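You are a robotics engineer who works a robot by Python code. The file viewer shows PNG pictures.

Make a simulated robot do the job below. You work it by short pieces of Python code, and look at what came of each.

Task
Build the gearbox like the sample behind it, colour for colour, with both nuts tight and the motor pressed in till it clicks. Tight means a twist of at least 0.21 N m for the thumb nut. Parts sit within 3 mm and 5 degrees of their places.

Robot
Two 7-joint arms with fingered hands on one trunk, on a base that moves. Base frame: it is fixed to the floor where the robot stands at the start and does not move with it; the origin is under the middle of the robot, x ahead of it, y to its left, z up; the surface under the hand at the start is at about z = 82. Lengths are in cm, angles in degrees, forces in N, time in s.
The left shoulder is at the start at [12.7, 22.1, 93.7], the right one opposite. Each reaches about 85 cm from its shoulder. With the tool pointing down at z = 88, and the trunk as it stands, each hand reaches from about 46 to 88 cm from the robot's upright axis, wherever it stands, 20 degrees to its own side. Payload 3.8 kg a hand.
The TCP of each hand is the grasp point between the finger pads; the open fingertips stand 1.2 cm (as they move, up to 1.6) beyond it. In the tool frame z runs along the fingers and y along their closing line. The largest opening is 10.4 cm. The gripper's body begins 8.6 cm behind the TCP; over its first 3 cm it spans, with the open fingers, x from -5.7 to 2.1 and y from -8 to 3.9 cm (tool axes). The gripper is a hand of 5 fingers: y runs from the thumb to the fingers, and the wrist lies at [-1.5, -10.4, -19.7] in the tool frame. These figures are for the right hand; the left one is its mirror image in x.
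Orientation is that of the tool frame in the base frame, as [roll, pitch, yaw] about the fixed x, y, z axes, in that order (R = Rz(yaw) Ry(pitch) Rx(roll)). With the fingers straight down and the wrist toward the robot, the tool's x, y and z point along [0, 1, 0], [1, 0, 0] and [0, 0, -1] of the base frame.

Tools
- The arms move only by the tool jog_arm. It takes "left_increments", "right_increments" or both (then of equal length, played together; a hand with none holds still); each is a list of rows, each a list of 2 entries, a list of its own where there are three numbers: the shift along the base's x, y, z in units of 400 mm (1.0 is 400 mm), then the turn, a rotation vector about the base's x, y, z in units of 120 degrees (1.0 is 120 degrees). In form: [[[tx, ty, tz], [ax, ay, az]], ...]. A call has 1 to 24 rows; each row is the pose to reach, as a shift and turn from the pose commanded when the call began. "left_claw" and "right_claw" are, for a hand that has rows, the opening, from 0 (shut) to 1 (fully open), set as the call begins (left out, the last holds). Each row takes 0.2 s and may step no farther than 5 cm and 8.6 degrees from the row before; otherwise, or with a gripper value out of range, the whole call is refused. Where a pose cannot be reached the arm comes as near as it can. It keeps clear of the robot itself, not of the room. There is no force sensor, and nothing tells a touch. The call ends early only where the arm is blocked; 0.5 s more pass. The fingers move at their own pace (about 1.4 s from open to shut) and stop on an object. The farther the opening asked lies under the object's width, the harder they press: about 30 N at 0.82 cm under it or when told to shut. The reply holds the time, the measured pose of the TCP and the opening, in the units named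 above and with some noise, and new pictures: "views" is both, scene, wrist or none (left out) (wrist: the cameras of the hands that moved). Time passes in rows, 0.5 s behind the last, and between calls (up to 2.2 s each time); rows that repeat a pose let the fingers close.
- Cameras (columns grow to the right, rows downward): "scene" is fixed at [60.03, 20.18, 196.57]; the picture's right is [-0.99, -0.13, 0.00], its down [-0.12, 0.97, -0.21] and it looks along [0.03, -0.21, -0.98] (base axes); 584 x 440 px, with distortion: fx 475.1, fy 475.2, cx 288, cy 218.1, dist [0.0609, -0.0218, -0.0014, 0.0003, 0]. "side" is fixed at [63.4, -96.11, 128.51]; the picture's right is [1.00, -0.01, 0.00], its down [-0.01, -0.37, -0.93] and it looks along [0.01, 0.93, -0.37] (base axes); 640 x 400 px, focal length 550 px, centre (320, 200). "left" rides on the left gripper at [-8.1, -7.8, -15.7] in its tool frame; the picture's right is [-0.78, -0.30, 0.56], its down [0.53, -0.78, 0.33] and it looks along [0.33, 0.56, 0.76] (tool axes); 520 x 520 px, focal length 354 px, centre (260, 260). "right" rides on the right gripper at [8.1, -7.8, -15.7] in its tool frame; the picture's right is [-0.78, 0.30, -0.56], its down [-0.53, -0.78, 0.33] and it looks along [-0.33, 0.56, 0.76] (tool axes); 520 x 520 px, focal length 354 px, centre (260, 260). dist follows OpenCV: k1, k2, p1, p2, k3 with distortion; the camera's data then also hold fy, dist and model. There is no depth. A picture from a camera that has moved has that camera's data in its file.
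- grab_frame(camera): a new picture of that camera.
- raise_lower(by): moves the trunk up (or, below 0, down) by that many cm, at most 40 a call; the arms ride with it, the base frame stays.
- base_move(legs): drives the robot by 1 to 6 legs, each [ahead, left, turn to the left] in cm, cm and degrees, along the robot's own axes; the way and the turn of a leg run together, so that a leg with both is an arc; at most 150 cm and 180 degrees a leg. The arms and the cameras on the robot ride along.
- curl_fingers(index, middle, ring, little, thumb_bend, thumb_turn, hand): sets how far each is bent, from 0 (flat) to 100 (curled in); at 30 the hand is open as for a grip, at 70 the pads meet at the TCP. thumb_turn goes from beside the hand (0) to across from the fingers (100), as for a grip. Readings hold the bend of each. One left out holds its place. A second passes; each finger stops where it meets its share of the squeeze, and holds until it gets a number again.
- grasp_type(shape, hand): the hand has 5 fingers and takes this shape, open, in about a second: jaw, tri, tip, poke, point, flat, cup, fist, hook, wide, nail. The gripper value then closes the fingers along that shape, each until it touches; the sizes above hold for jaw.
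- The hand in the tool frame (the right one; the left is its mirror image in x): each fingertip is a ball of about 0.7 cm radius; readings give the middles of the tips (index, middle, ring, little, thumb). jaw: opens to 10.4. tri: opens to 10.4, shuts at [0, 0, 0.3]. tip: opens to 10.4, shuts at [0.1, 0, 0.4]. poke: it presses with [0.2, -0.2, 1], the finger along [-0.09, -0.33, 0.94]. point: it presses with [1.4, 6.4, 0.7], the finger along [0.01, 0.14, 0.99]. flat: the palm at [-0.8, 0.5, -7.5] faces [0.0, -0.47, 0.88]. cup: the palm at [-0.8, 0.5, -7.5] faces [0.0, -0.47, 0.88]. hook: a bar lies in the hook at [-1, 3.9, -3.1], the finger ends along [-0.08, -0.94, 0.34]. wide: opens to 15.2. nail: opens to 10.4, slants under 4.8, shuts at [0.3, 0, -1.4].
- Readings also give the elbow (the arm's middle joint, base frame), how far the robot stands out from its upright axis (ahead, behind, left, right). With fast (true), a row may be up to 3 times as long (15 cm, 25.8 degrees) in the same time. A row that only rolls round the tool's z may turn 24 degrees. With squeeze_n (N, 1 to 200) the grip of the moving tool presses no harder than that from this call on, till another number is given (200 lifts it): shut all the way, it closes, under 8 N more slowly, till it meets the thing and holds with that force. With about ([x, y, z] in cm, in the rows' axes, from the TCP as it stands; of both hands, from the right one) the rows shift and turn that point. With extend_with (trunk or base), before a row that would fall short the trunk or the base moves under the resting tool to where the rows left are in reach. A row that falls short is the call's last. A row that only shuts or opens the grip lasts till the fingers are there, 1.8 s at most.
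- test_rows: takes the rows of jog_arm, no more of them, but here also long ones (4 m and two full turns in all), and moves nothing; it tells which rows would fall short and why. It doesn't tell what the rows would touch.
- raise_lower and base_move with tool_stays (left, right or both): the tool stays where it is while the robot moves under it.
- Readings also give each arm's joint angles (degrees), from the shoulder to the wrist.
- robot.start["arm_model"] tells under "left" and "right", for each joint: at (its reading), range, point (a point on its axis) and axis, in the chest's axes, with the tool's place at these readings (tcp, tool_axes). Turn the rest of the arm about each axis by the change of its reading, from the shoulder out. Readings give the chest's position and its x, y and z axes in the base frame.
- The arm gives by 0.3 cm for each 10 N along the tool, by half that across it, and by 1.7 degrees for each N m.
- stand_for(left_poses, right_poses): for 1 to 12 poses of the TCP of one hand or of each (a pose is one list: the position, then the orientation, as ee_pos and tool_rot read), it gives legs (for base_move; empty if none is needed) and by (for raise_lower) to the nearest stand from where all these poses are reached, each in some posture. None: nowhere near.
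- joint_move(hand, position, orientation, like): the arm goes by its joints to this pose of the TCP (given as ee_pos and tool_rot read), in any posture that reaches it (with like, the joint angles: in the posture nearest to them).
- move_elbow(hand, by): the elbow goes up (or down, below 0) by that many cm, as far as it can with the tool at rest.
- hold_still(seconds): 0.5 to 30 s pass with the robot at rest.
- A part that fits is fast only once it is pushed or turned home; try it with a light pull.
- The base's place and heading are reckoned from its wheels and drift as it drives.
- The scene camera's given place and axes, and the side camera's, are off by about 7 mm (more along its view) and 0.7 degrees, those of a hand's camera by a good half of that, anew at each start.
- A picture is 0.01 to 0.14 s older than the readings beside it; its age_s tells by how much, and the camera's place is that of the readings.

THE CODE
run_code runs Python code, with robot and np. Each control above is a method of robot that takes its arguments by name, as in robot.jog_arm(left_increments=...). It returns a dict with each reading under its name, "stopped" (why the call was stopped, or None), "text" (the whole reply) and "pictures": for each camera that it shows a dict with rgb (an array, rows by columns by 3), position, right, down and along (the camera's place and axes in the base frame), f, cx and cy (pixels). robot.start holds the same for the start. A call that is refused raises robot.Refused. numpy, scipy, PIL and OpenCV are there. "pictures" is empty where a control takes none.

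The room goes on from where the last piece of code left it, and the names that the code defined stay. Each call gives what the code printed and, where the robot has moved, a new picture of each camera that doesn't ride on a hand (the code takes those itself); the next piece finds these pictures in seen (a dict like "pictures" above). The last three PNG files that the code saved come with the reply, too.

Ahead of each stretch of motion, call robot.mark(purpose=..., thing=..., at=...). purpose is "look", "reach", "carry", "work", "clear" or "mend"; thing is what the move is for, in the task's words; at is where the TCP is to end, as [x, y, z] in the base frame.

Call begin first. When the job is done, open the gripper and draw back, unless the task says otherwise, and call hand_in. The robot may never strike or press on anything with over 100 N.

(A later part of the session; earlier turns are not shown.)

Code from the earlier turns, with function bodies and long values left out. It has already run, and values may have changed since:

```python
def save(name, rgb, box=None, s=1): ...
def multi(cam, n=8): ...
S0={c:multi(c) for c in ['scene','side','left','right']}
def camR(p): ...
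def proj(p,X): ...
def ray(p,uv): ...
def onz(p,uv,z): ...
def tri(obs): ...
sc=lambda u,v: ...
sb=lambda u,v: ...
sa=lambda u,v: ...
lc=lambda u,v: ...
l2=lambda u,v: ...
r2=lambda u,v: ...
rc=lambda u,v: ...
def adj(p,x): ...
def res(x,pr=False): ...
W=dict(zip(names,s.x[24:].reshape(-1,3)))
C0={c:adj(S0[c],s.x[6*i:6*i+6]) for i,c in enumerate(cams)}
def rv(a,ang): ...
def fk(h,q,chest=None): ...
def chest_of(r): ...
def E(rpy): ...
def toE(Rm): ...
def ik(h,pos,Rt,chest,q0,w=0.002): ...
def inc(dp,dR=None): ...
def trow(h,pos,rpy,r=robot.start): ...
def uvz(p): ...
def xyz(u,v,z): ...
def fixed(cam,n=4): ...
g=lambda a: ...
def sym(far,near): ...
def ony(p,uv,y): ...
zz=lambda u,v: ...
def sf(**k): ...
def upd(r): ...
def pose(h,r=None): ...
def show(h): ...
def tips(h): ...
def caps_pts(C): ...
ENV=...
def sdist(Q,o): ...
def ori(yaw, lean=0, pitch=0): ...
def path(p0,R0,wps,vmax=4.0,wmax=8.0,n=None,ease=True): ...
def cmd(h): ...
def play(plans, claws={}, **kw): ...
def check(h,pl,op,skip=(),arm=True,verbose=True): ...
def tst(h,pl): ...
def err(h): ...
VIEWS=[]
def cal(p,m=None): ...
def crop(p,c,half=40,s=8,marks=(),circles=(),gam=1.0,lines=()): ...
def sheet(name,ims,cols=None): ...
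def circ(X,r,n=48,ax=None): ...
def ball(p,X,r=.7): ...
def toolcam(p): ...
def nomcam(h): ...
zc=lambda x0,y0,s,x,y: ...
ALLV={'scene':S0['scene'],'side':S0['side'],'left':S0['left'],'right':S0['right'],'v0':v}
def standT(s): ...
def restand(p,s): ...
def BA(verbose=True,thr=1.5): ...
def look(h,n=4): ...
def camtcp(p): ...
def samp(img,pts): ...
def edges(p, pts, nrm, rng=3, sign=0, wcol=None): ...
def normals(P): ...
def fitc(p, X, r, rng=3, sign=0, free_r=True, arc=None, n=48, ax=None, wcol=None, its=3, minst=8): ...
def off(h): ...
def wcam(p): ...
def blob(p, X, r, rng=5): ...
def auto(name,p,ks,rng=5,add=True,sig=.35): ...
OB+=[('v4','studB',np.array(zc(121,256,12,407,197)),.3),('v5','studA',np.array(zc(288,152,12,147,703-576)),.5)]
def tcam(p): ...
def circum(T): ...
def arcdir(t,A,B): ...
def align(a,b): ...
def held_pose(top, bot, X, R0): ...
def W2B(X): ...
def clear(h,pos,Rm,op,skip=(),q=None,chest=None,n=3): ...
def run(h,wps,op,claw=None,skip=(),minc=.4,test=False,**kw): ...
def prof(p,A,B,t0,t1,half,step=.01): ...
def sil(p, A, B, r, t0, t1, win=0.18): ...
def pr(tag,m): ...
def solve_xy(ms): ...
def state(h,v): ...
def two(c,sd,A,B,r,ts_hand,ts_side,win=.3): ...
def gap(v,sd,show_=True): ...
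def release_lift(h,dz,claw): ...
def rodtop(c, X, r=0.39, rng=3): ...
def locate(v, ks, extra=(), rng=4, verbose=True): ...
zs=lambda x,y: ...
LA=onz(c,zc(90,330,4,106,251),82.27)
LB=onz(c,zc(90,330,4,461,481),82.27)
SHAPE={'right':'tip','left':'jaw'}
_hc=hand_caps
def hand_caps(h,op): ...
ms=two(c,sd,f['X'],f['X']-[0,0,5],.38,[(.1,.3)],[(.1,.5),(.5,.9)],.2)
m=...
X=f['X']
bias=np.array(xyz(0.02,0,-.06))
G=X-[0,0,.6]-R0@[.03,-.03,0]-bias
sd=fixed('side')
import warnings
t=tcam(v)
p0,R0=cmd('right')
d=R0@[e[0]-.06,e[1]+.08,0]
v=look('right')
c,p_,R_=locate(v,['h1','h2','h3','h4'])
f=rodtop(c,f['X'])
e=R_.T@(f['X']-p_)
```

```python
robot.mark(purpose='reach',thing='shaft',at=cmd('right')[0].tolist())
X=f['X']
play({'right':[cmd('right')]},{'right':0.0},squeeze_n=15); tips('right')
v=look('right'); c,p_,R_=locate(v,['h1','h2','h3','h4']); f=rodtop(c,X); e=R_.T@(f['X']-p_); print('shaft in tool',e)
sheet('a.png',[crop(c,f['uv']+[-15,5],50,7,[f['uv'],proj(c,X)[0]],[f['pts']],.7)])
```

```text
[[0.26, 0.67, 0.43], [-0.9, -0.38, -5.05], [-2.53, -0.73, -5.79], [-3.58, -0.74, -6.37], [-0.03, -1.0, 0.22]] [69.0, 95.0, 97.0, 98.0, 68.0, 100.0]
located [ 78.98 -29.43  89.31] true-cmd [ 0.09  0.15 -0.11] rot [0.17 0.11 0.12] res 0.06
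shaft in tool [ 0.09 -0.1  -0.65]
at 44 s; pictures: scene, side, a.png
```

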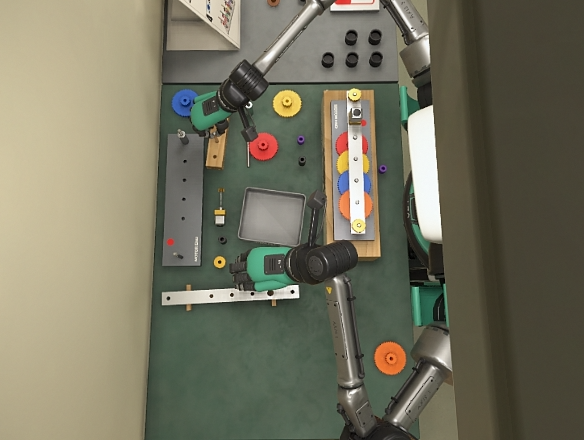

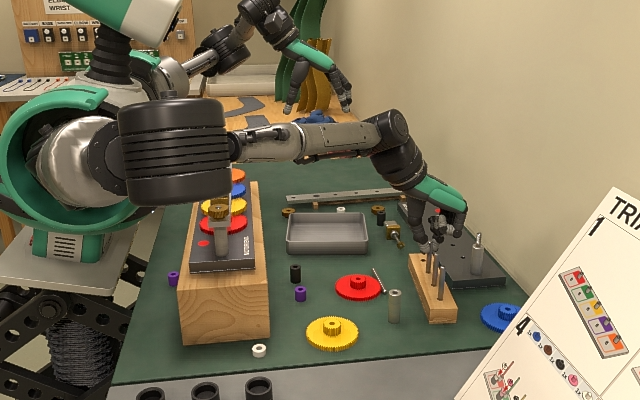

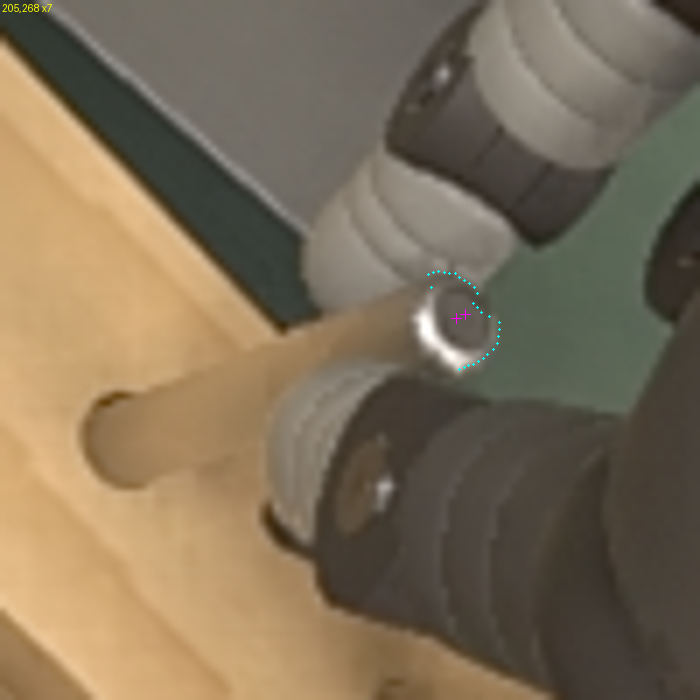

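```python
robot.mark(purpose='carry',thing='shaft',at=(W['h1']+[0,0,5.2]).tolist())
p0,R0=cmd('right'); ENV.pop('s2')
play({'right':path(p0,R0,[(p0+[0,0,3.4],R0)],vmax=1.2)}); show('right'); tips('right')
v=look('right'); c,p_,R_=locate(v,['h1','h2','h3','h4','dot']); sd=fixed('side',6)
top=np.array([.07,-.1,-.65]); bot=top+[0,0,7.55]
A=p_+R_@top; B=p_+R_@bot
sheet('a.png',[crop(c,proj(c,(A+B)/2)[0],50,7,[proj(c,A)[0],proj(c,B)[0]],[],.7),crop(sd,proj(sd,(A+B)/2)[0],35,10,[proj(sd,A)[0],proj(sd,B)[0]],[],.8)])
```

```text
right t 45.6 uvz [ 79.05 -29.54  92.75] rot [-179.8, -0.1, 107.7] open 0.19 elbow uvz [ 44.19 -54.09 115.  ] q [138.9, 58.1, -120.5, 109.1, -98.1, 55.5, -135.7]
[[0.09, 0.62, 0.43], [-0.78, -0.21, -5.82], [-2.54, -0.48, -6.42], [-3.72, -0.51, -7.04], [-0.03, -1.0, 0.22]] [69.0, 100.0, 100.0, 100.0, 68.0, 100.0]
located [ 78.95 -29.42  92.86] true-cmd [0.06 0.16 0.04] rot [0.14 0.15 0.11] res 0.11
at 46 s; pictures: scene, side, a.png
```

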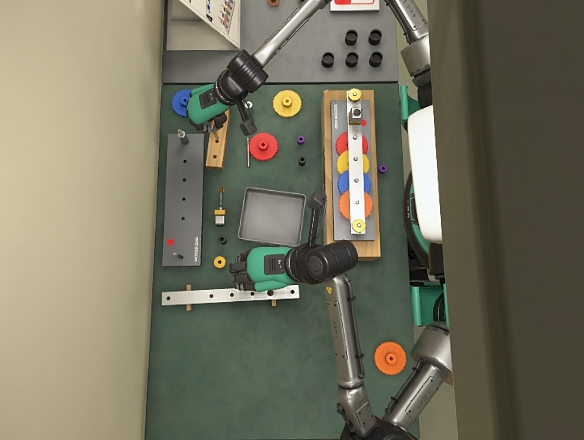

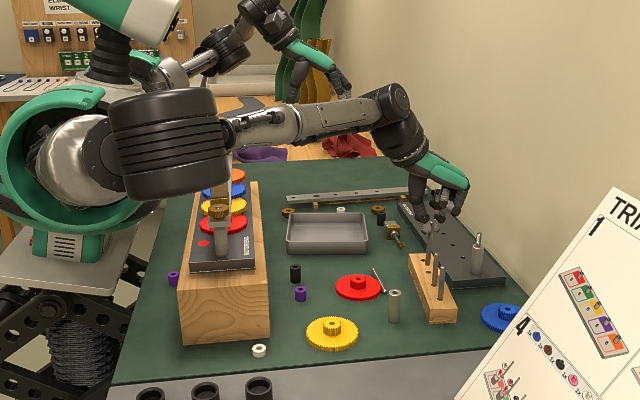

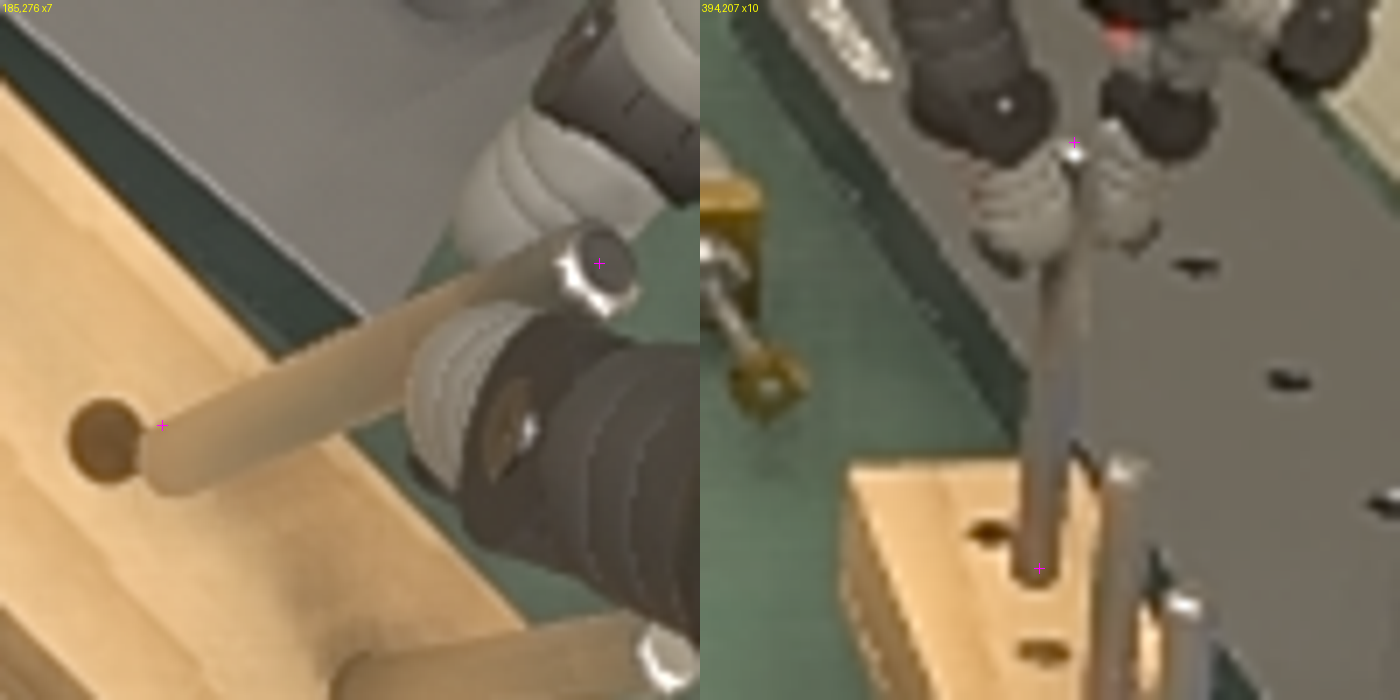

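```python
RS=.39; LS=7.55
def rodheld(v,top,bot,rng=3):
    t=tcam(v); ax=bot-top
    fa=fitc(t,top+[0,0,.1],RS,rng=2,free_r=False,arc=(arcdir(t,bot,top),105),minst=3,ax=ax)
    fb=fitc(t,bot-[0,0,.1],RS,rng=rng,free_r=False,arc=(arcdir(t,top,bot),100),minst=3,ax=ax)
    A=fa['X']-[0,0,.1]; B=fb['X']+[0,0,.1]
    ms=[sil(t,A,B,RS,a,b,.12) for a,b in [(.38,.55),(.55,.75),(.75,.95)]]
    print('top',A,'foot',B,'tilt',np.degrees((B-A)[:2]/LS),'rms',round(fa['rms'],2),round(fb['rms'],2),'sil',[(round(m['d'],3),round(m['r'],3)) for m in ms])
    return A,B,crop(t,proj(t,(A+B)/2)[0],50,7,[fa['uv'],fb['uv']],[fa['pts'],fb['pts']]+[m['pts'] for m in ms],.7)
t=tcam(v); bot=onz(t,zc(185,276,7,173,461),bot[2])
top,bot,im=rodheld(v,top,bot)
BIAS={'right':xyz(.04,.08,-.06)}
def aim(h,top,bot,X,R0):
    p,Rm=held_pose(top,bot,X,R0); return p-BIAS[h],Rm
tg=aim('right',top,bot,W['h1']+[0,0,1.0],ori(15)); p0,R0=cmd('right')
run('right',[((p0+tg[0])/2+xyz(-1.5,0,.8),ori(12)),(tg[0]+[0,0,.5],tg[1]),tg],.3,minc=1.5,vmax=3.5,test=False)
v=look('right'); c,p_,R_=locate(v,['h2','h3','dot']); sd=fixed('side',6)
top,bot,im2=rodheld(v,top,bot); A=p_+R_@top; B=p_+R_@bot; print(uvz(B-W['h1']))
sheet('a.png',[im2,crop(sd,proj(sd,(A+B)/2)[0],35,10,[proj(sd,A)[0],proj(sd,B)[0],proj(sd,W['h1'])[0]],[],.8)])
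```

```text
top [ 0.04 -0.08 -0.65] foot [-0.13 -0.38  6.9 ] tilt [-1.31 -2.25] rms 0.29 0.11 sil [(np.float64(0.013), np.float64(0.417)), (np.float64(-0.01), np.float64(0.399)), (np.float64(0.008), np.float64(0.382))]
rows 8 ik err 0.0 q end [ 127.   22. -114.   82.  -96.   50. -128.] worst [(2.84, 'wall', 'middle', 7), (2.93, 'wall', 'middle', 6), (3.86, 'wall', 'middle', 5)]
right t 47.9 uvz [ 87.01 -10.21  91.74] rot [177.7, -1.5, 112.6] open 0.21 elbow uvz [ 54.82 -39.26 115.9 ] q [127.4, 22.3, -113.8, 82.1, -95.9, 49.9, -128.1]
located [ 86.96 -10.    91.79] true-cmd [-0.02  0.16 -0.06] rot [ 0.25 -0.16  0.13] res 0.03
top [ 0.13 -0.06 -0.65] foot [ 0.13 -0.74  6.9 ] tilt [-0.04 -5.18] rms 0.07 0.11 sil [(np.float64(-0.04), np.float64(0.377)), (np.float64(-0.057), np.float64(0.381)), (np.float64(-0.07), np.float64(0.381))]
[-0.46  0.27  0.99]
at 48 s; pictures: scene, side, a.png
```

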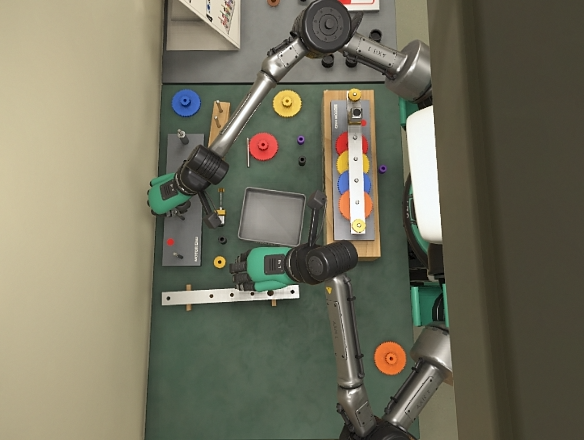

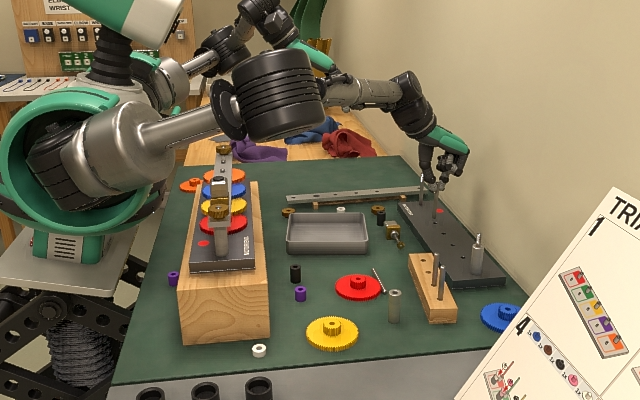

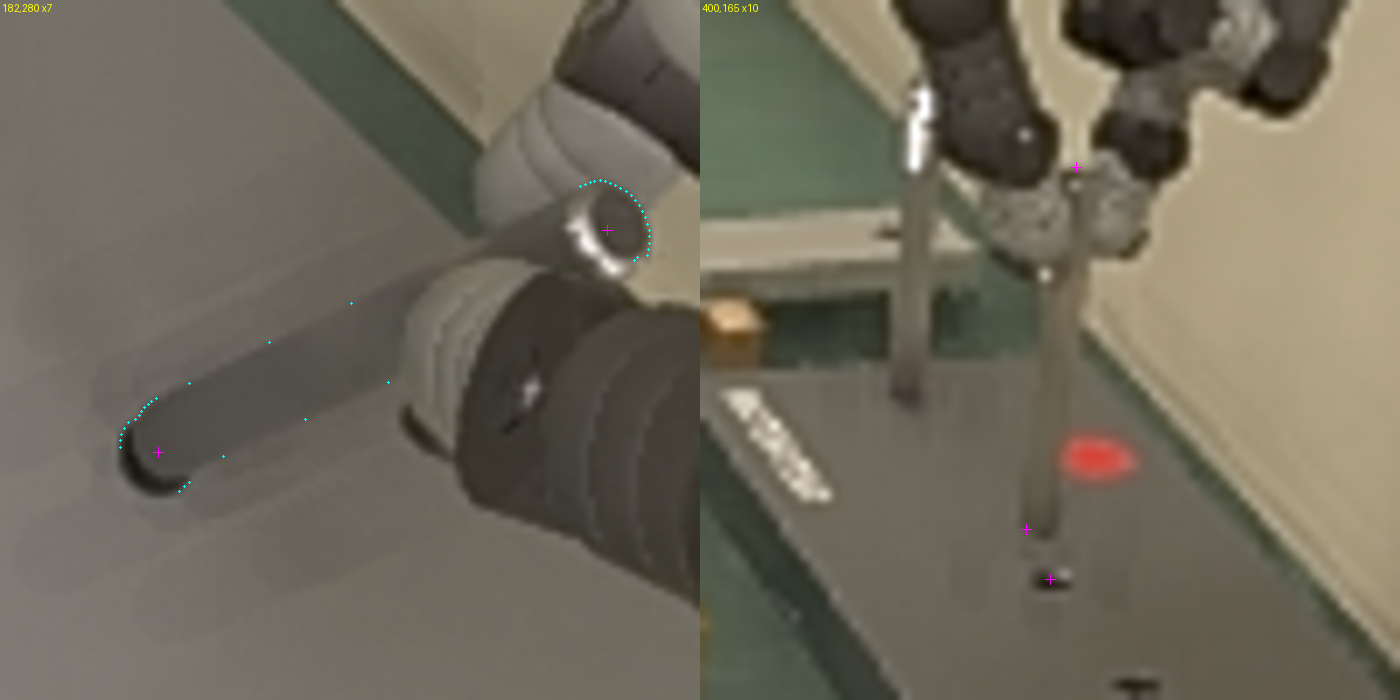

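```python
HH=np.array([W[k] for k in ['h1','h2','h3','h4']]); PC=HH.mean(0); PD=HH[0]-HH[3]; PD[2]=0; print('pitch',np.linalg.norm(PD)/3); PD/=np.linalg.norm(PD)
for k in ['studA','studB']: print(k,(W[k]-PC)@PD,np.cross(PD,W[k]-PC)[2])
SA=PC+PD*16.6; SB=PC-PD*12.4
SIDE0=S0['side']['rgb']; sd0=dict(C0['side'],rgb=SIDE0)
for nm,X in [('A',SA),('B',SB)]:
    for a,b in [(.05,.3),(.3,.6),(.6,.75)]: pr(nm,sil(sd0,X,X+[0,0,7],.39,a,b,.25))
def sideoff(X):
    w=((np.array(X)-SB)@PD)/29; return SOFF[0]*w+SOFF[1]*(1-w)
def axisfit(ms,zA,zB,A0,B0,wtop=None):
    # ms: outline measures; unknowns: xy of the axis at the two heights
    rows=[];b=[]
    for m,w in ms:
        t=(m['X'][2]-zA)/(zB-zA); n=m['n']; rows.append(w*np.r_[(1-t)*n[:2],t*n[:2]]); b.append(w*(n[:2]@m['X'][:2]+m['d']))
    for i,(X,w) in enumerate([(A0,wtop or .02),(B0,.02)]):
        for j in range(2): e=np.zeros(4); e[2*i+j]=w; rows.append(e); b.append(w*X[j])
    x=np.linalg.lstsq(np.array(rows),np.array(b),rcond=None)[0]; return np.r_[x[:2],zA],np.r_[x[2:],zB]
B=p_+R_@[-.13,-.38,6.9]
for a,b in [(.3,.5),(.5,.72),(.72,.95)]: pr('side',sil(sd,A,B,RS,a,b,.25))
for a,b in [(.4,.55),(.55,.75),(.75,.93)]: pr('hand',sil(c,A,B,RS,a,b,.15))
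print(uvz(A-W['h1']),uvz(B-W['h1']))
```

```text
pitch 4.794840824337142
studA 16.593181510001777 0.005346002926146287
studB -12.387173030249194 -0.05678628598824842
A d -0.031 r 0.394 n [-0.94  0.33] st [34. 74.]
A d -0.042 r 0.369 n [-0.94  0.33] st [34. 38.]
A d -0.102 r 0.395 n [-0.94  0.33] st [41. 25.]
B d -0.038 r 0.391 n [-0.9   0.44] st [31. 35.]
B d -0.060 r 0.395 n [-0.9   0.44] st [16. 28.]
B d -0.070 r 0.430 n [-0.9   0.44] st [24. 31.]
side d -0.055 r 0.417 n [ 0.93 -0.36] st [28. 43.]
side d -0.141 r 0.342 n [ 0.93 -0.36] st [ 9. 11.]
side d -0.219 r 0.397 n [ 0.93 -0.36] st [11. 27.]
hand d -0.024 r 0.382 n [-0.43 -0.9 ] st [17. 16.]
hand d -0.024 r 0.386 n [-0.43 -0.9 ] st [16. 16.]
hand d -0.038 r 0.388 n [-0.43 -0.9 ] st [25. 12.]
[-0.06  0.17  8.56] [-0.04  0.11  1.  ]
at 48 s; pictures: none, as the robot has not moved
```

```python
def rodfit(v,top,bot,side=None,ts=[(.4,.55),(.55,.75),(.75,.93)],rng=1.5,foot=None):
    # lateral place from the side edges, place along the line of sight from the two ends
    t=tcam(v); top=np.array(top,float); bot=np.array(bot,float)
    if foot is not None: bot=onz(t,foot,bot[2])
    for it in range(2):
        ax=(bot-top)/np.linalg.norm(bot-top)
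        fa=fitc(t,top+ax*.1,RS,rng=1.5,free_r=False,arc=(arcdir(t,bot,top),105),minst=3,ax=ax,its=2)
        ms=[sil(t,top,bot,RS,a,b,.15) for a,b in ts]
        tt=np.array([0]+[m['t'] for m in ms]); n=ms[0]['n']; dd=np.array([n@(fa['X']-ax*.1-top)]+[m['d'] for m in ms]); k=np.polyfit(tt,dd,1)
        top=fa['X']-ax*.1; bot=bot+n*np.polyval(k,1); bot[2]=top[2]+np.sqrt(LS**2-np.sum((bot-top)[:2]**2))
        # slide along the azimuth to meet the end's outline
        az=np.cross(n,[0,0,1]); az/=np.linalg.norm(az); ax=(bot-top)/LS; best=[]
        for s_ in np.arange(-.3,.301,.02)*rng/1.5:
            P=proj(t,circ(bot-ax*.1+az*s_,RS,48,ax)); N=normals(P); a=np.degrees(np.arctan2(N[:,1],N[:,0])); ok=np.abs((a-arcdir(t,top,bot)+180)%360-180)<60
            gI=np.linalg.norm(np.sqrt(samp(t['rgb'],P[ok]+.6*N[ok]))-np.sqrt(samp(t['rgb'],P[ok]-.6*N[ok])),axis=1); best.append((np.median(gI),s_))
        best=np.array(best); pk=[i for i in range(1,len(best)-1) if best[i,0]>=best[i-1,0] and best[i,0]>=best[i+1,0] and best[i,0]>.3*best[:,0].max()]
        i=min(pk,key=lambda i:abs(best[i,1])) if pk else len(best)//2
        bot=bot+az*best[i,1]
    print('top',top,'foot',bot,'tilt',np.degrees((bot-top)[:2]/LS),'peaks',[(round(best[j,1],2),round(best[j,0],2)) for j in pk])
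    return top,bot,crop(t,proj(t,(top+bot)/2)[0],50,7,[proj(t,top)[0]],[fa['pts'],proj(t,circ(bot-ax*.1,RS,24,ax))]+[m['pts'] for m in ms],.6)
bot=R_.T@(W['h1']+xyz(-.25,.24,1.0)-p_)
top,bot,im=rodfit(v,top,bot); print(uvz(p_+R_@bot-W['h1']))
def step_to(h,p_,R_,top,bot,X,n=2):
    # move so that the held axis is upright with its foot at X, from the true pose p_, R_
    p1,R1_=held_pose(top,bot,X,R_); p0,R0=cmd(h); dR=R1_@R_.T
    return (p0+p1-p_,dR@R0)
tg=step_to('right',p_,R_,top,bot,W['h1']+[0,0,.4])
play({'right':path(*cmd('right'),[tg],n=2)})
v=look('right'); c,p_,R_=locate(v,['h2','h3','dot']); sd=fixed('side',6)
top,bot,im2=rodfit(v,top,bot); A=p_+R_@top; B=p_+R_@bot; print(uvz(A-W['h1']),uvz(B-W['h1']))
for a,b in [(.3,.5),(.5,.72),(.72,.95)]: pr('side',sil(sd,A,B,RS,a,b,.25))
sheet('a.png',[im,im2,crop(sd,proj(sd,(A+B)/2)[0],35,10,[proj(sd,A)[0],proj(sd,B)[0],proj(sd,W['h1'])[0]],[],.8)])
```

```text
top [ 0.12 -0.04 -0.65] foot [ 0.1  -0.58  6.88] tilt [-0.16 -4.08] peaks [(np.float64(-0.14), np.float64(4.16)), (np.float64(-0.04), np.float64(2.85)), (np.float64(0.02), np.float64(3.61))]
[-0.3   0.28  1.02]
located [ 87.1  -10.21  91.22] true-cmd [ 0.06  0.13 -0.03] rot [ 0.07  0.36 -0.05] res 0.11
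top [ 0.13 -0.05 -0.65] foot [ 0.1  -0.56  6.88] tilt [-0.24 -3.81] peaks [(np.float64(0.0), np.float64(3.15))]
[ 0.07 -0.02  7.98] [ 0.04 -0.05  0.43]
side d 0.108 r 0.410 n [ 0.93 -0.36] st [12. 40.]
side d 0.063 r 0.385 n [ 0.93 -0.36] st [18. 15.]
side d 0.046 r 0.417 n [ 0.93 -0.36] st [28. 28.]
at 49 s; pictures: scene, side
```

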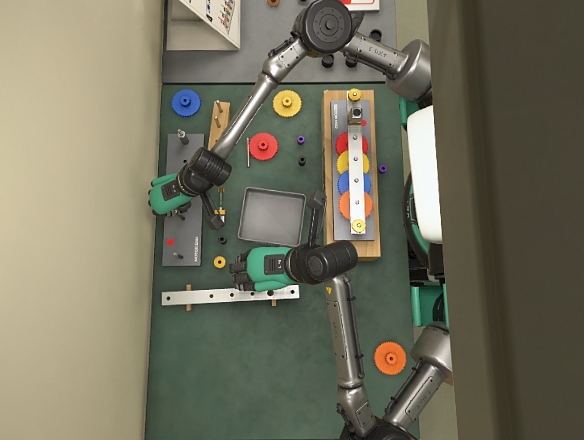

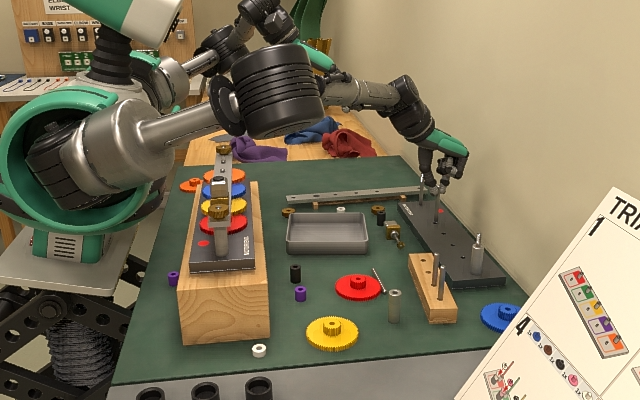

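```python
p0,R0=cmd('right'); d=(W['h1']-B)*[1,1,0]
play({'right':[(p0+d+[0,0,-.25],R0),(p0+d+[0,0,-.55],R0),(p0+d+[0,0,-.9],R0)]})
def rodtopheld(v,top,bot):
    t=tcam(v); ax=(bot-top)/LS; fa=fitc(t,top+ax*.1,RS,rng=2.5,free_r=False,arc=(arcdir(t,bot,top),105),minst=3,ax=ax); return fa['X']-ax*.1
v=look('right'); c,p_,R_=locate(v,['h2','h3','dot']); sd=fixed('side',4); tips('right')
print('top now',rodtopheld(v,top,bot),'was',top); A=p_+R_@top; B=p_+R_@bot; print(uvz(A-W['h1']),uvz(B-W['h1']))
sheet('a.png',[crop(c,proj(c,(A+B)/2)[0],50,6,[proj(c,A)[0]],[proj(c,circ(W['h1'],.4,20))],.6),crop(sd,proj(sd,(A+B)/2)[0],30,10,[proj(sd,A)[0],proj(sd,W['h1'])[0]],[],.8)])
```

```text
located [ 86.98 -10.14  90.74] true-cmd [-0.02  0.15  0.39] rot [0.08 0.05 0.08] res 0.13
[[0.1, 0.69, 0.43], [-0.78, -0.21, -5.82], [-2.47, -0.41, -6.61], [-3.71, -0.63, -7.14], [0.06, -1.01, 0.19]] [68.0, 100.0, 100.0, 100.0, 67.0, 100.0]
top now [ 0.07  0.09 -0.65] was [ 0.13 -0.05 -0.65]
[-0.05  0.05  7.5 ] [-0.04  0.02 -0.05]
at 50 s; pictures: scene, side, a.png
```

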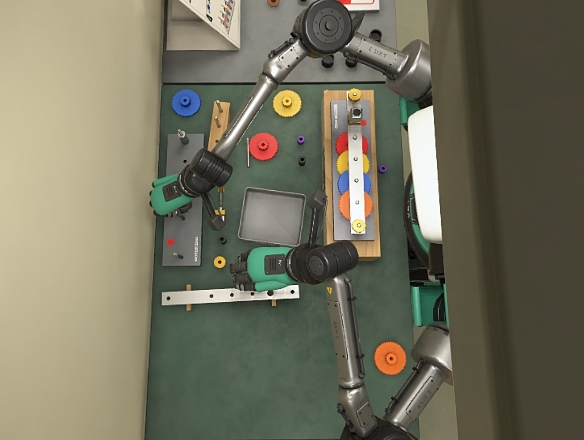

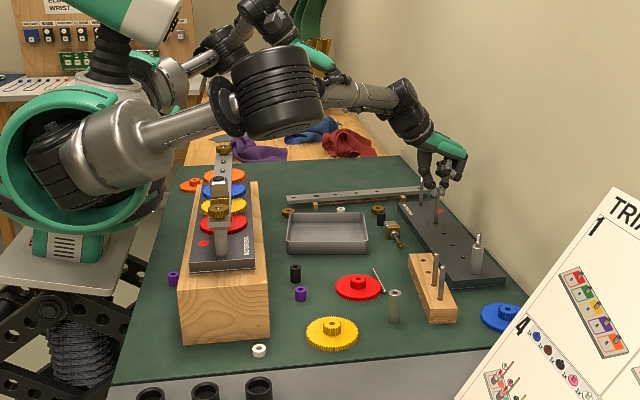

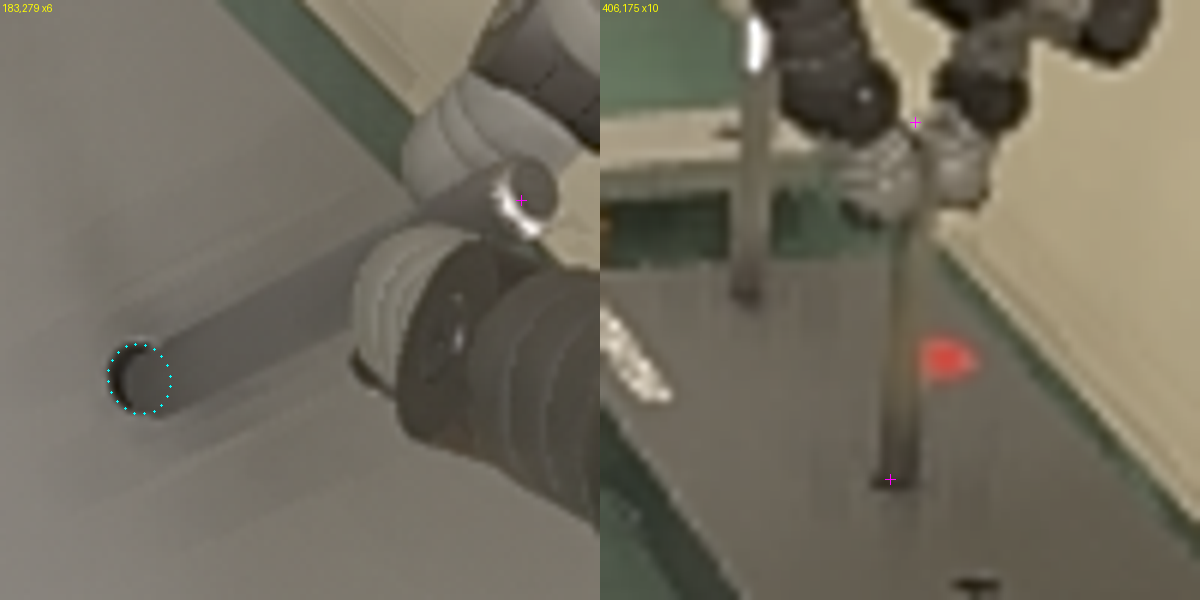

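```python
ims=[]
for vv in VIEWS[-3:]:
    t=tcam(vv); ims.append(crop(t,(208,342),14,16,[proj(t,bot)[0]],[proj(t,circ(bot-[0,0,.1],RS,24))],.6))
sheet('a.png',ims)
```

```text
at 50 s; pictures: a.png
```

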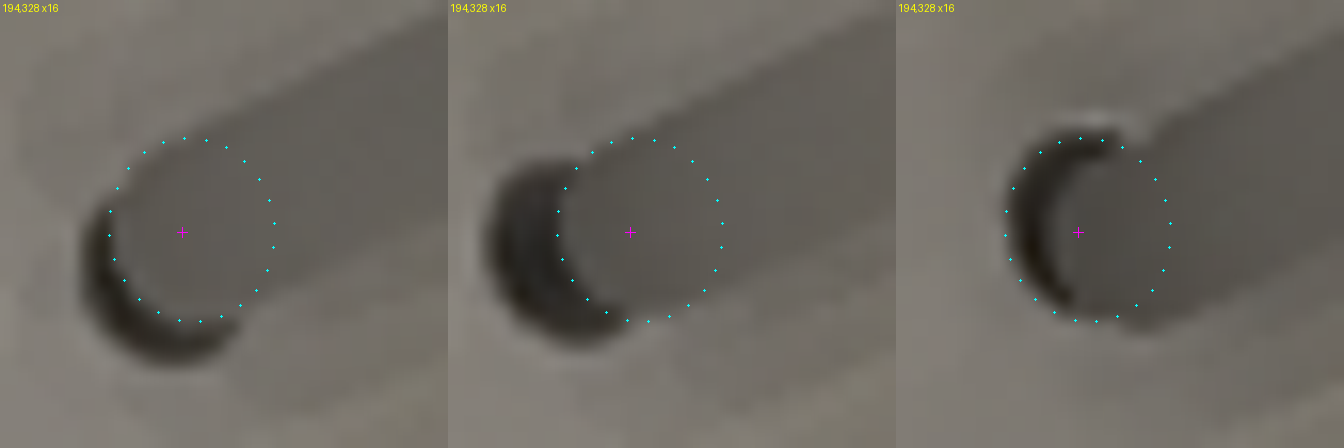

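```python
robot.mark(purpose='mend',thing='shaft',at=(W['h1']+[0,0,5.2]).tolist())
p0,R0=cmd('right')
play({'right':[(p0+[0,0,.35],R0),(p0+[0,0,.6],R0)]})
v=look('right'); c,p_,R_=locate(v,['h2','h3','dot']); 
top=rodtopheld(v,top,bot); t=tcam(v)
top,bot,im=rodfit(v,top,bot,foot=proj(t,bot)[0]+[2.5,.5]); A=p_+R_@top; B=p_+R_@bot; print(uvz(A-W['h1']),uvz(B-W['h1']))
sheet('a.png',[im])
```

```text
located [ 87.03 -10.19  90.89] true-cmd [ 0.04  0.1  -0.05] rot [0.09 0.25 0.01] res 0.12
top [ 0.08  0.05 -0.65] foot [-0.01 -0.65  6.87] tilt [-0.65 -5.31] peaks [(np.float64(-0.16), np.float64(1.39)), (np.float64(-0.04), np.float64(2.86)), (np.float64(0.0), np.float64(2.87))]
[ 0.12 -0.04  7.66] [-0.08 -0.16  0.12]
at 51 s; pictures: scene, side, a.png
```

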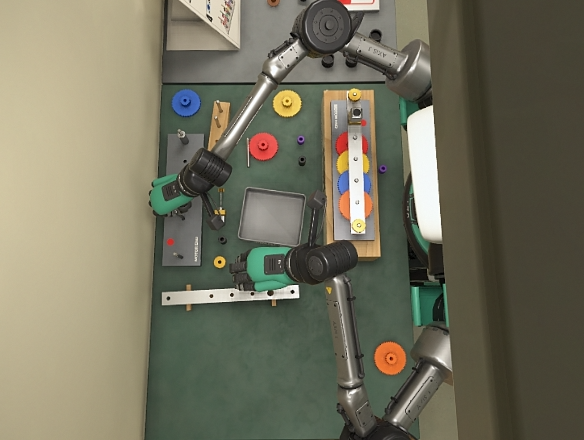

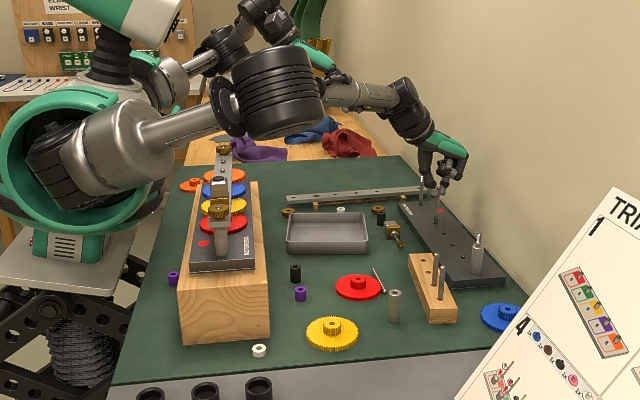

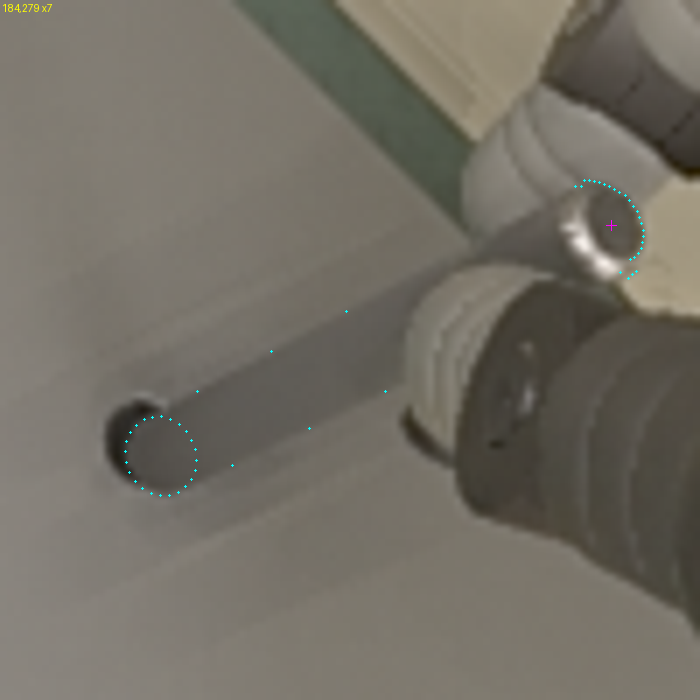

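```python
robot.mark(purpose='carry',thing='shaft',at=(W['h1']+[0,0,5.2]).tolist())
tg=step_to('right',p_,R_,top,bot,W['h1']+[0,0,.14])
play({'right':path(*cmd('right'),[tg],n=2)})
v=look('right'); c,p_,R_=locate(v,['h2','h3','dot'])
top,bot,im=rodfit(v,top,bot); A=p_+R_@top; B=p_+R_@bot; print(uvz(A-W['h1']),uvz(B-W['h1'])); ims=[im]
d=(W['h1']-B)*[1,1,0]
if np.linalg.norm(d)<.09:
    p0,R0=cmd('right')
    play({'right':[(p0+d*.7+[0,0,-z],R0) for z in [.05,.13,.23,.35,.5]]})
    v=look('right'); c,p_,R_=locate(v,['h2','h3','dot']); print('top now',rodtopheld(v,top,bot),'was',top); A=p_+R_@top; B=p_+R_@bot; print(uvz(A-W['h1']),uvz(B-W['h1']))
    ims.append(crop(c,proj(c,(A+B)/2)[0],50,7,[proj(c,A)[0]],[proj(c,circ(W['h1'],.4,20))],.6))
sheet('a.png',ims)
```

```text
located [ 86.9  -10.22  91.  ] true-cmd [0.01 0.03 0.02] rot [-0.05 -0.    0.  ] res 0.07
top [ 0.07  0.05 -0.65] foot [ 0.   -0.67  6.87] tilt [-0.54 -5.44] peaks [(np.float64(-0.18), np.float64(4.95)), (np.float64(0.0), np.float64(3.4))]
[-0.03 -0.07  7.77] [-0.02 -0.08  0.22]
located [ 86.91 -10.07  90.46] true-cmd [ 0.01  0.12 -0.02] rot [-0.06  0.04  0.04] res 0.09
top now [ 0.06  0.07 -0.65] was [ 0.07  0.05 -0.65]
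[-0.02  0.08  7.23] [-0.01  0.07 -0.32]
at 53 s; pictures: scene, side, a.png
```

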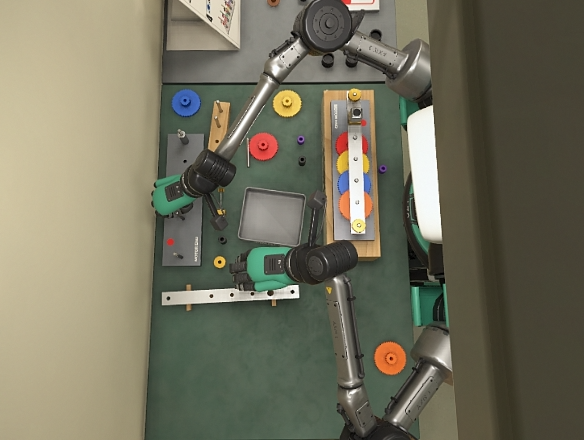

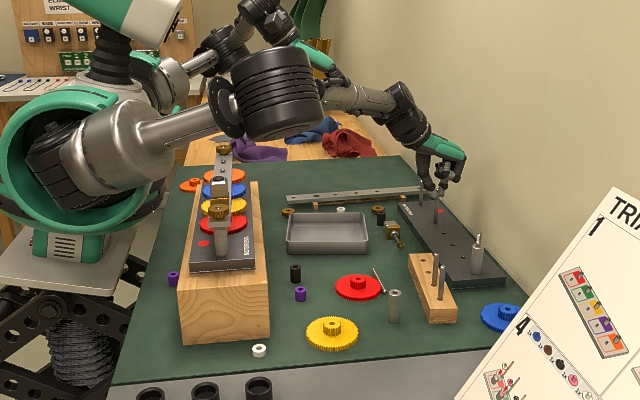

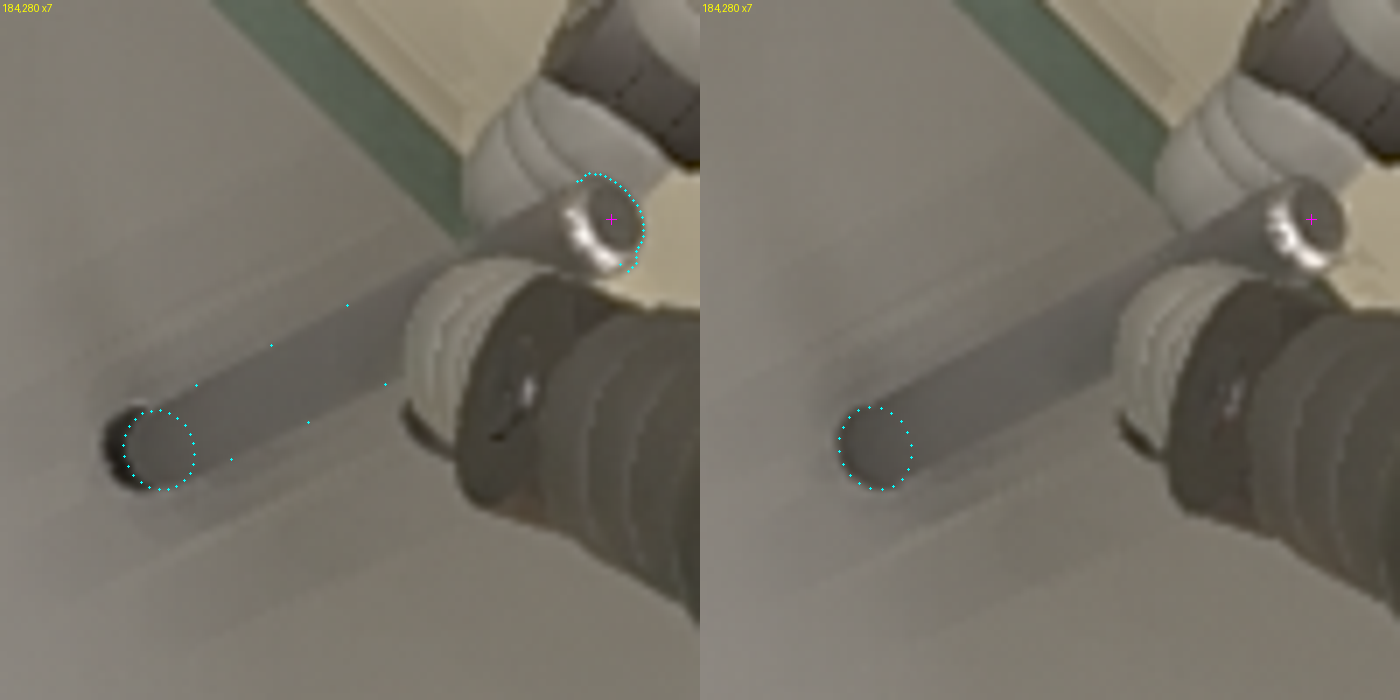

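```python
robot.mark(purpose='work',thing='shaft',at=(W['h1']+[0,0,5.2]).tolist())
p0,R0=cmd('right'); d=xyz(.02,-.05,0)
play({'right':[(p0+d+[0,0,-z],R0) for z in [.15,.35,.6,.85,1.1,1.35,1.6]]})
v=look('right'); c,p_,R_=locate(v,['h2','h3','dot']); tn=rodtopheld(v,top,bot); print('top now',tn,'was',top); A=p_+R_@tn; B=p_+R_@bot; print(uvz(A-W['h1']),uvz(B-W['h1'])); tips('right')
sd=fixed('side',4)
sheet('a.png',[crop(c,proj(c,(A+B)/2)[0],50,6,[proj(c,A)[0]],[proj(c,circ(W['h1'],.4,20))],.6),crop(sd,proj(sd,(A+B)/2)[0],30,10,[proj(sd,A)[0],proj(sd,W['h1'])[0]],[],.8)])
```

```text
located [ 86.95 -10.14  89.23] true-cmd [0.02 0.1  0.36] rot [ 0.01 -0.15 -0.  ] res 0.12
top now [ 0.02  0.13 -0.65] was [ 0.07  0.05 -0.65]
[ 0.11 -0.03  6.01] [ 0.05  0.   -1.55]
[[0.18, 0.69, 0.43], [-0.78, -0.21, -5.82], [-2.47, -0.41, -6.61], [-3.71, -0.63, -7.14], [0.0, -0.89, 0.22]] [69.0, 100.0, 100.0, 100.0, 67.0, 100.0]
at 55 s; pictures: scene, side, a.png
```

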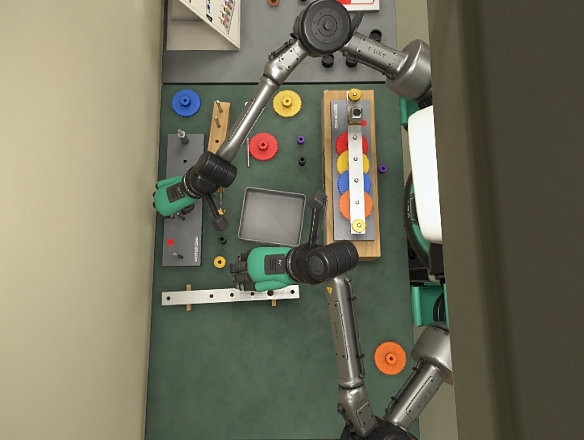

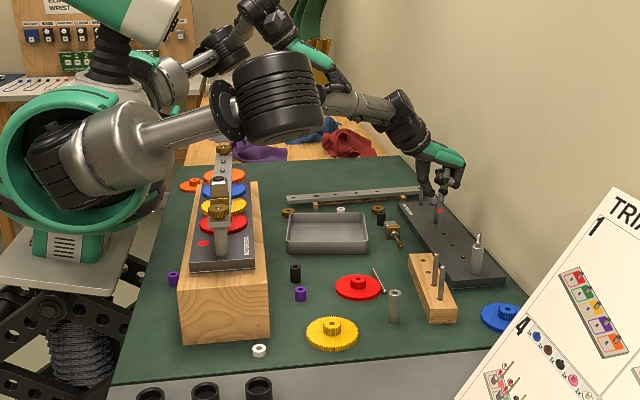

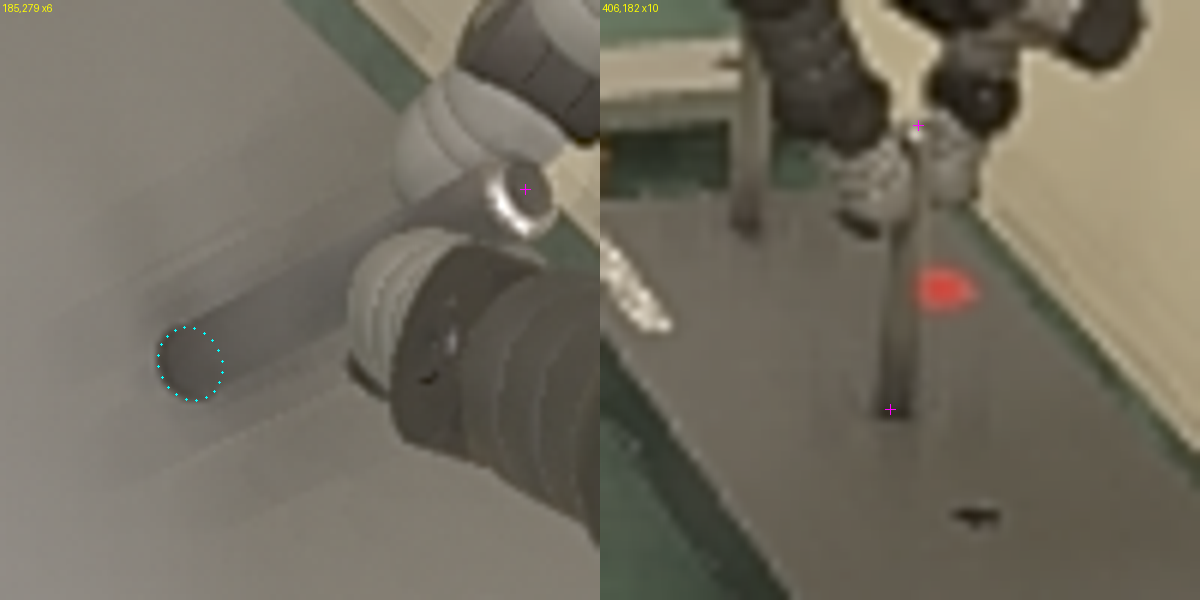

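```python
p0,R0=cmd('right')
def rodz(v,hole,top):
    # height of the shaft's top over the plate, taking it to stand upright in its hole
    c,p_,R_=locate(v,[k for k in ['h1','h2','h3','h4','dot'] if k in FREE],verbose=False); tn=rodtopheld(v,top,top+[0,-.7,7.5]); A=p_+R_@tn
    o=c['position']; dd=A-o; s=((W[hole]-o)[:2]@dd[:2])/(dd[:2]@dd[:2]); X=o+s*dd
    print('tcp z-cmd %.2f tcp z %.2f'%((p_-v['cmd'][0])[2],p_[2]),'top in tool',tn,'top over plate',uvz(X-W[hole]))
FREE=['h2','h3','dot']
rodz(v,'h1',tn)
play({'right':[(p0+[0,0,-.15],R0),(p0+[0,0,-.3],R0)]}); v=look('right'); rodz(v,'h1',tn)
play({'right':[(p0+[0,0,.2],R0),(p0+[0,0,.45],R0),(p0+[0,0,.6],R0)]}); v=look('right'); rodz(v,'h1',tn)
```

```text
tcp z-cmd 0.36 tcp z 89.23 top in tool [ 0.01  0.13 -0.65] top over plate [0.01 0.01 6.13]
tcp z-cmd 0.61 tcp z 89.18 top in tool [ 0.02  0.15 -0.65] top over plate [0.03 0.06 6.12]
tcp z-cmd -0.02 tcp z 89.45 top in tool [ 0.08  0.07 -0.65] top over plate [-0.01 -0.03  6.32]
at 56 s; pictures: scene, side
```

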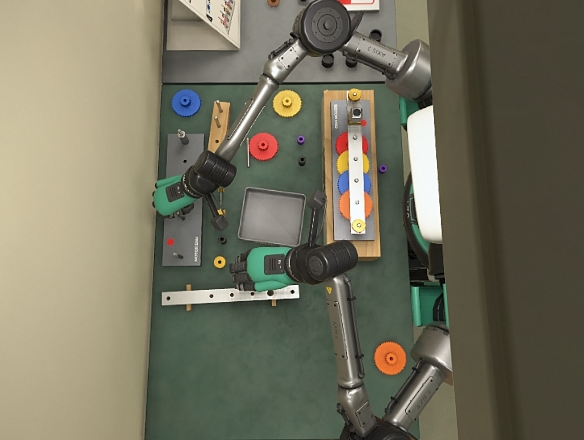

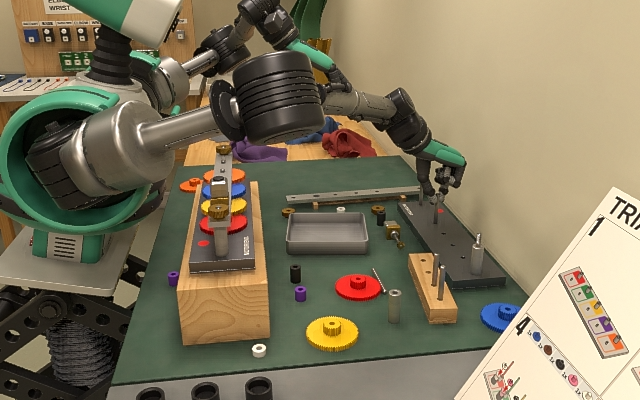

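```python
p0,R0=cmd('right')
play({'right':[(p0+[0,0,-.3],R0)]})
robot.mark(purpose='clear',thing='shaft',at=(p0+[0,0,3]).tolist())
play({'right':[cmd('right')]},{'right':.2}); tips('right')
v=look('right'); c,p_,R_=locate(v,['h2','h3','dot']); f=rodtop(c,W['h1']+[0,0,6.05]); print(uvz(f['X']-W['h1']))
W['t1']=W['h1']+[0,0,6.05]; ALLV['v7']=v; OB.append(('v7','t1',f['uv'],.3)); auto('v7',v,['h2','h3','dot'],sig=.25)
q=uvz(W['h1']); ENV['t1']=(q[0],q[1],.4,80,89.95)
ims=[crop(c,f['uv']+[-15,5],50,6,[f['uv']],[f['pts']],.7)]
p0,R0=cmd('right'); G=W['s3n']+[0,0,1.6]-ori(10)@[.08,-.1,0]-BIAS['right']
robot.mark(purpose='reach',thing='shaft',at=(W['s3n']-[0,0,.6]).tolist())
if np.linalg.norm(f['X']-W['t1'])<.2:
    run('right',[(p0+[0,0,2.2],R0),(p0+xyz(-2,-3,4),ori(14)),(G+xyz(1,4,1.6),ori(10)),(G,ori(10))],2.7,minc=.3,vmax=3.5)
    v=look('right'); c,p_,R_=locate(v,['h2','h3','h4']); f=rodtop(c,W['s3n']); print(uvz(f['X']),'in tool',R_.T@(f['X']-p_))
    ims.append(crop(c,f['uv']+[-15,5],50,6,[f['uv']],[f['pts']],.7))
sheet('a.png',ims)
```

```text
[[-0.01, 1.81, 0.33], [-0.88, -0.42, -4.86], [-2.54, -0.78, -5.7], [-3.55, -0.89, -6.37], [-0.02, -1.86, 0.26]] [61.0, 94.0, 96.0, 98.0, 61.0, 100.0]
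located [ 86.95 -10.18  89.11] true-cmd [ 0.02  0.06 -0.06] rot [-0.12  0.01  0.  ] res 0.06
[ 0.05 -0.05  6.05]
h2 [-0.    0.04] 0.4 0.09 48 | h3 [-0.01  0.05] 0.39 0.06 48 | dot [-0.02 -0.01] 0.82 0.02 48 | 
rows 9 ik err 0.0 q end [ 139.   64. -122.  109.  -98.   55. -141.] worst [(1.13, 't1', 'thumb', 0), (1.4, 's3', 'thumb', 8), (1.87, 's3', 'thumb', 7)]
right t 60.7 uvz [ 78.77 -33.89  91.6 ] rot [-180.0, -0.2, 107.7] open 2.36 elbow uvz [ 41.58 -56.18 113.58] q [139.4, 64.1, -123.1, 108.9, -97.8, 53.5, -142.2]
located [ 78.78 -33.66  91.58] true-cmd [ 0.16 -0.12 -0.04] rot [0.2  0.06 0.15] res 0.1
[ 78.58 -33.36  89.96] in tool [ 0.32 -0.14  1.62]
at 61 s; pictures: scene, side, a.png
```

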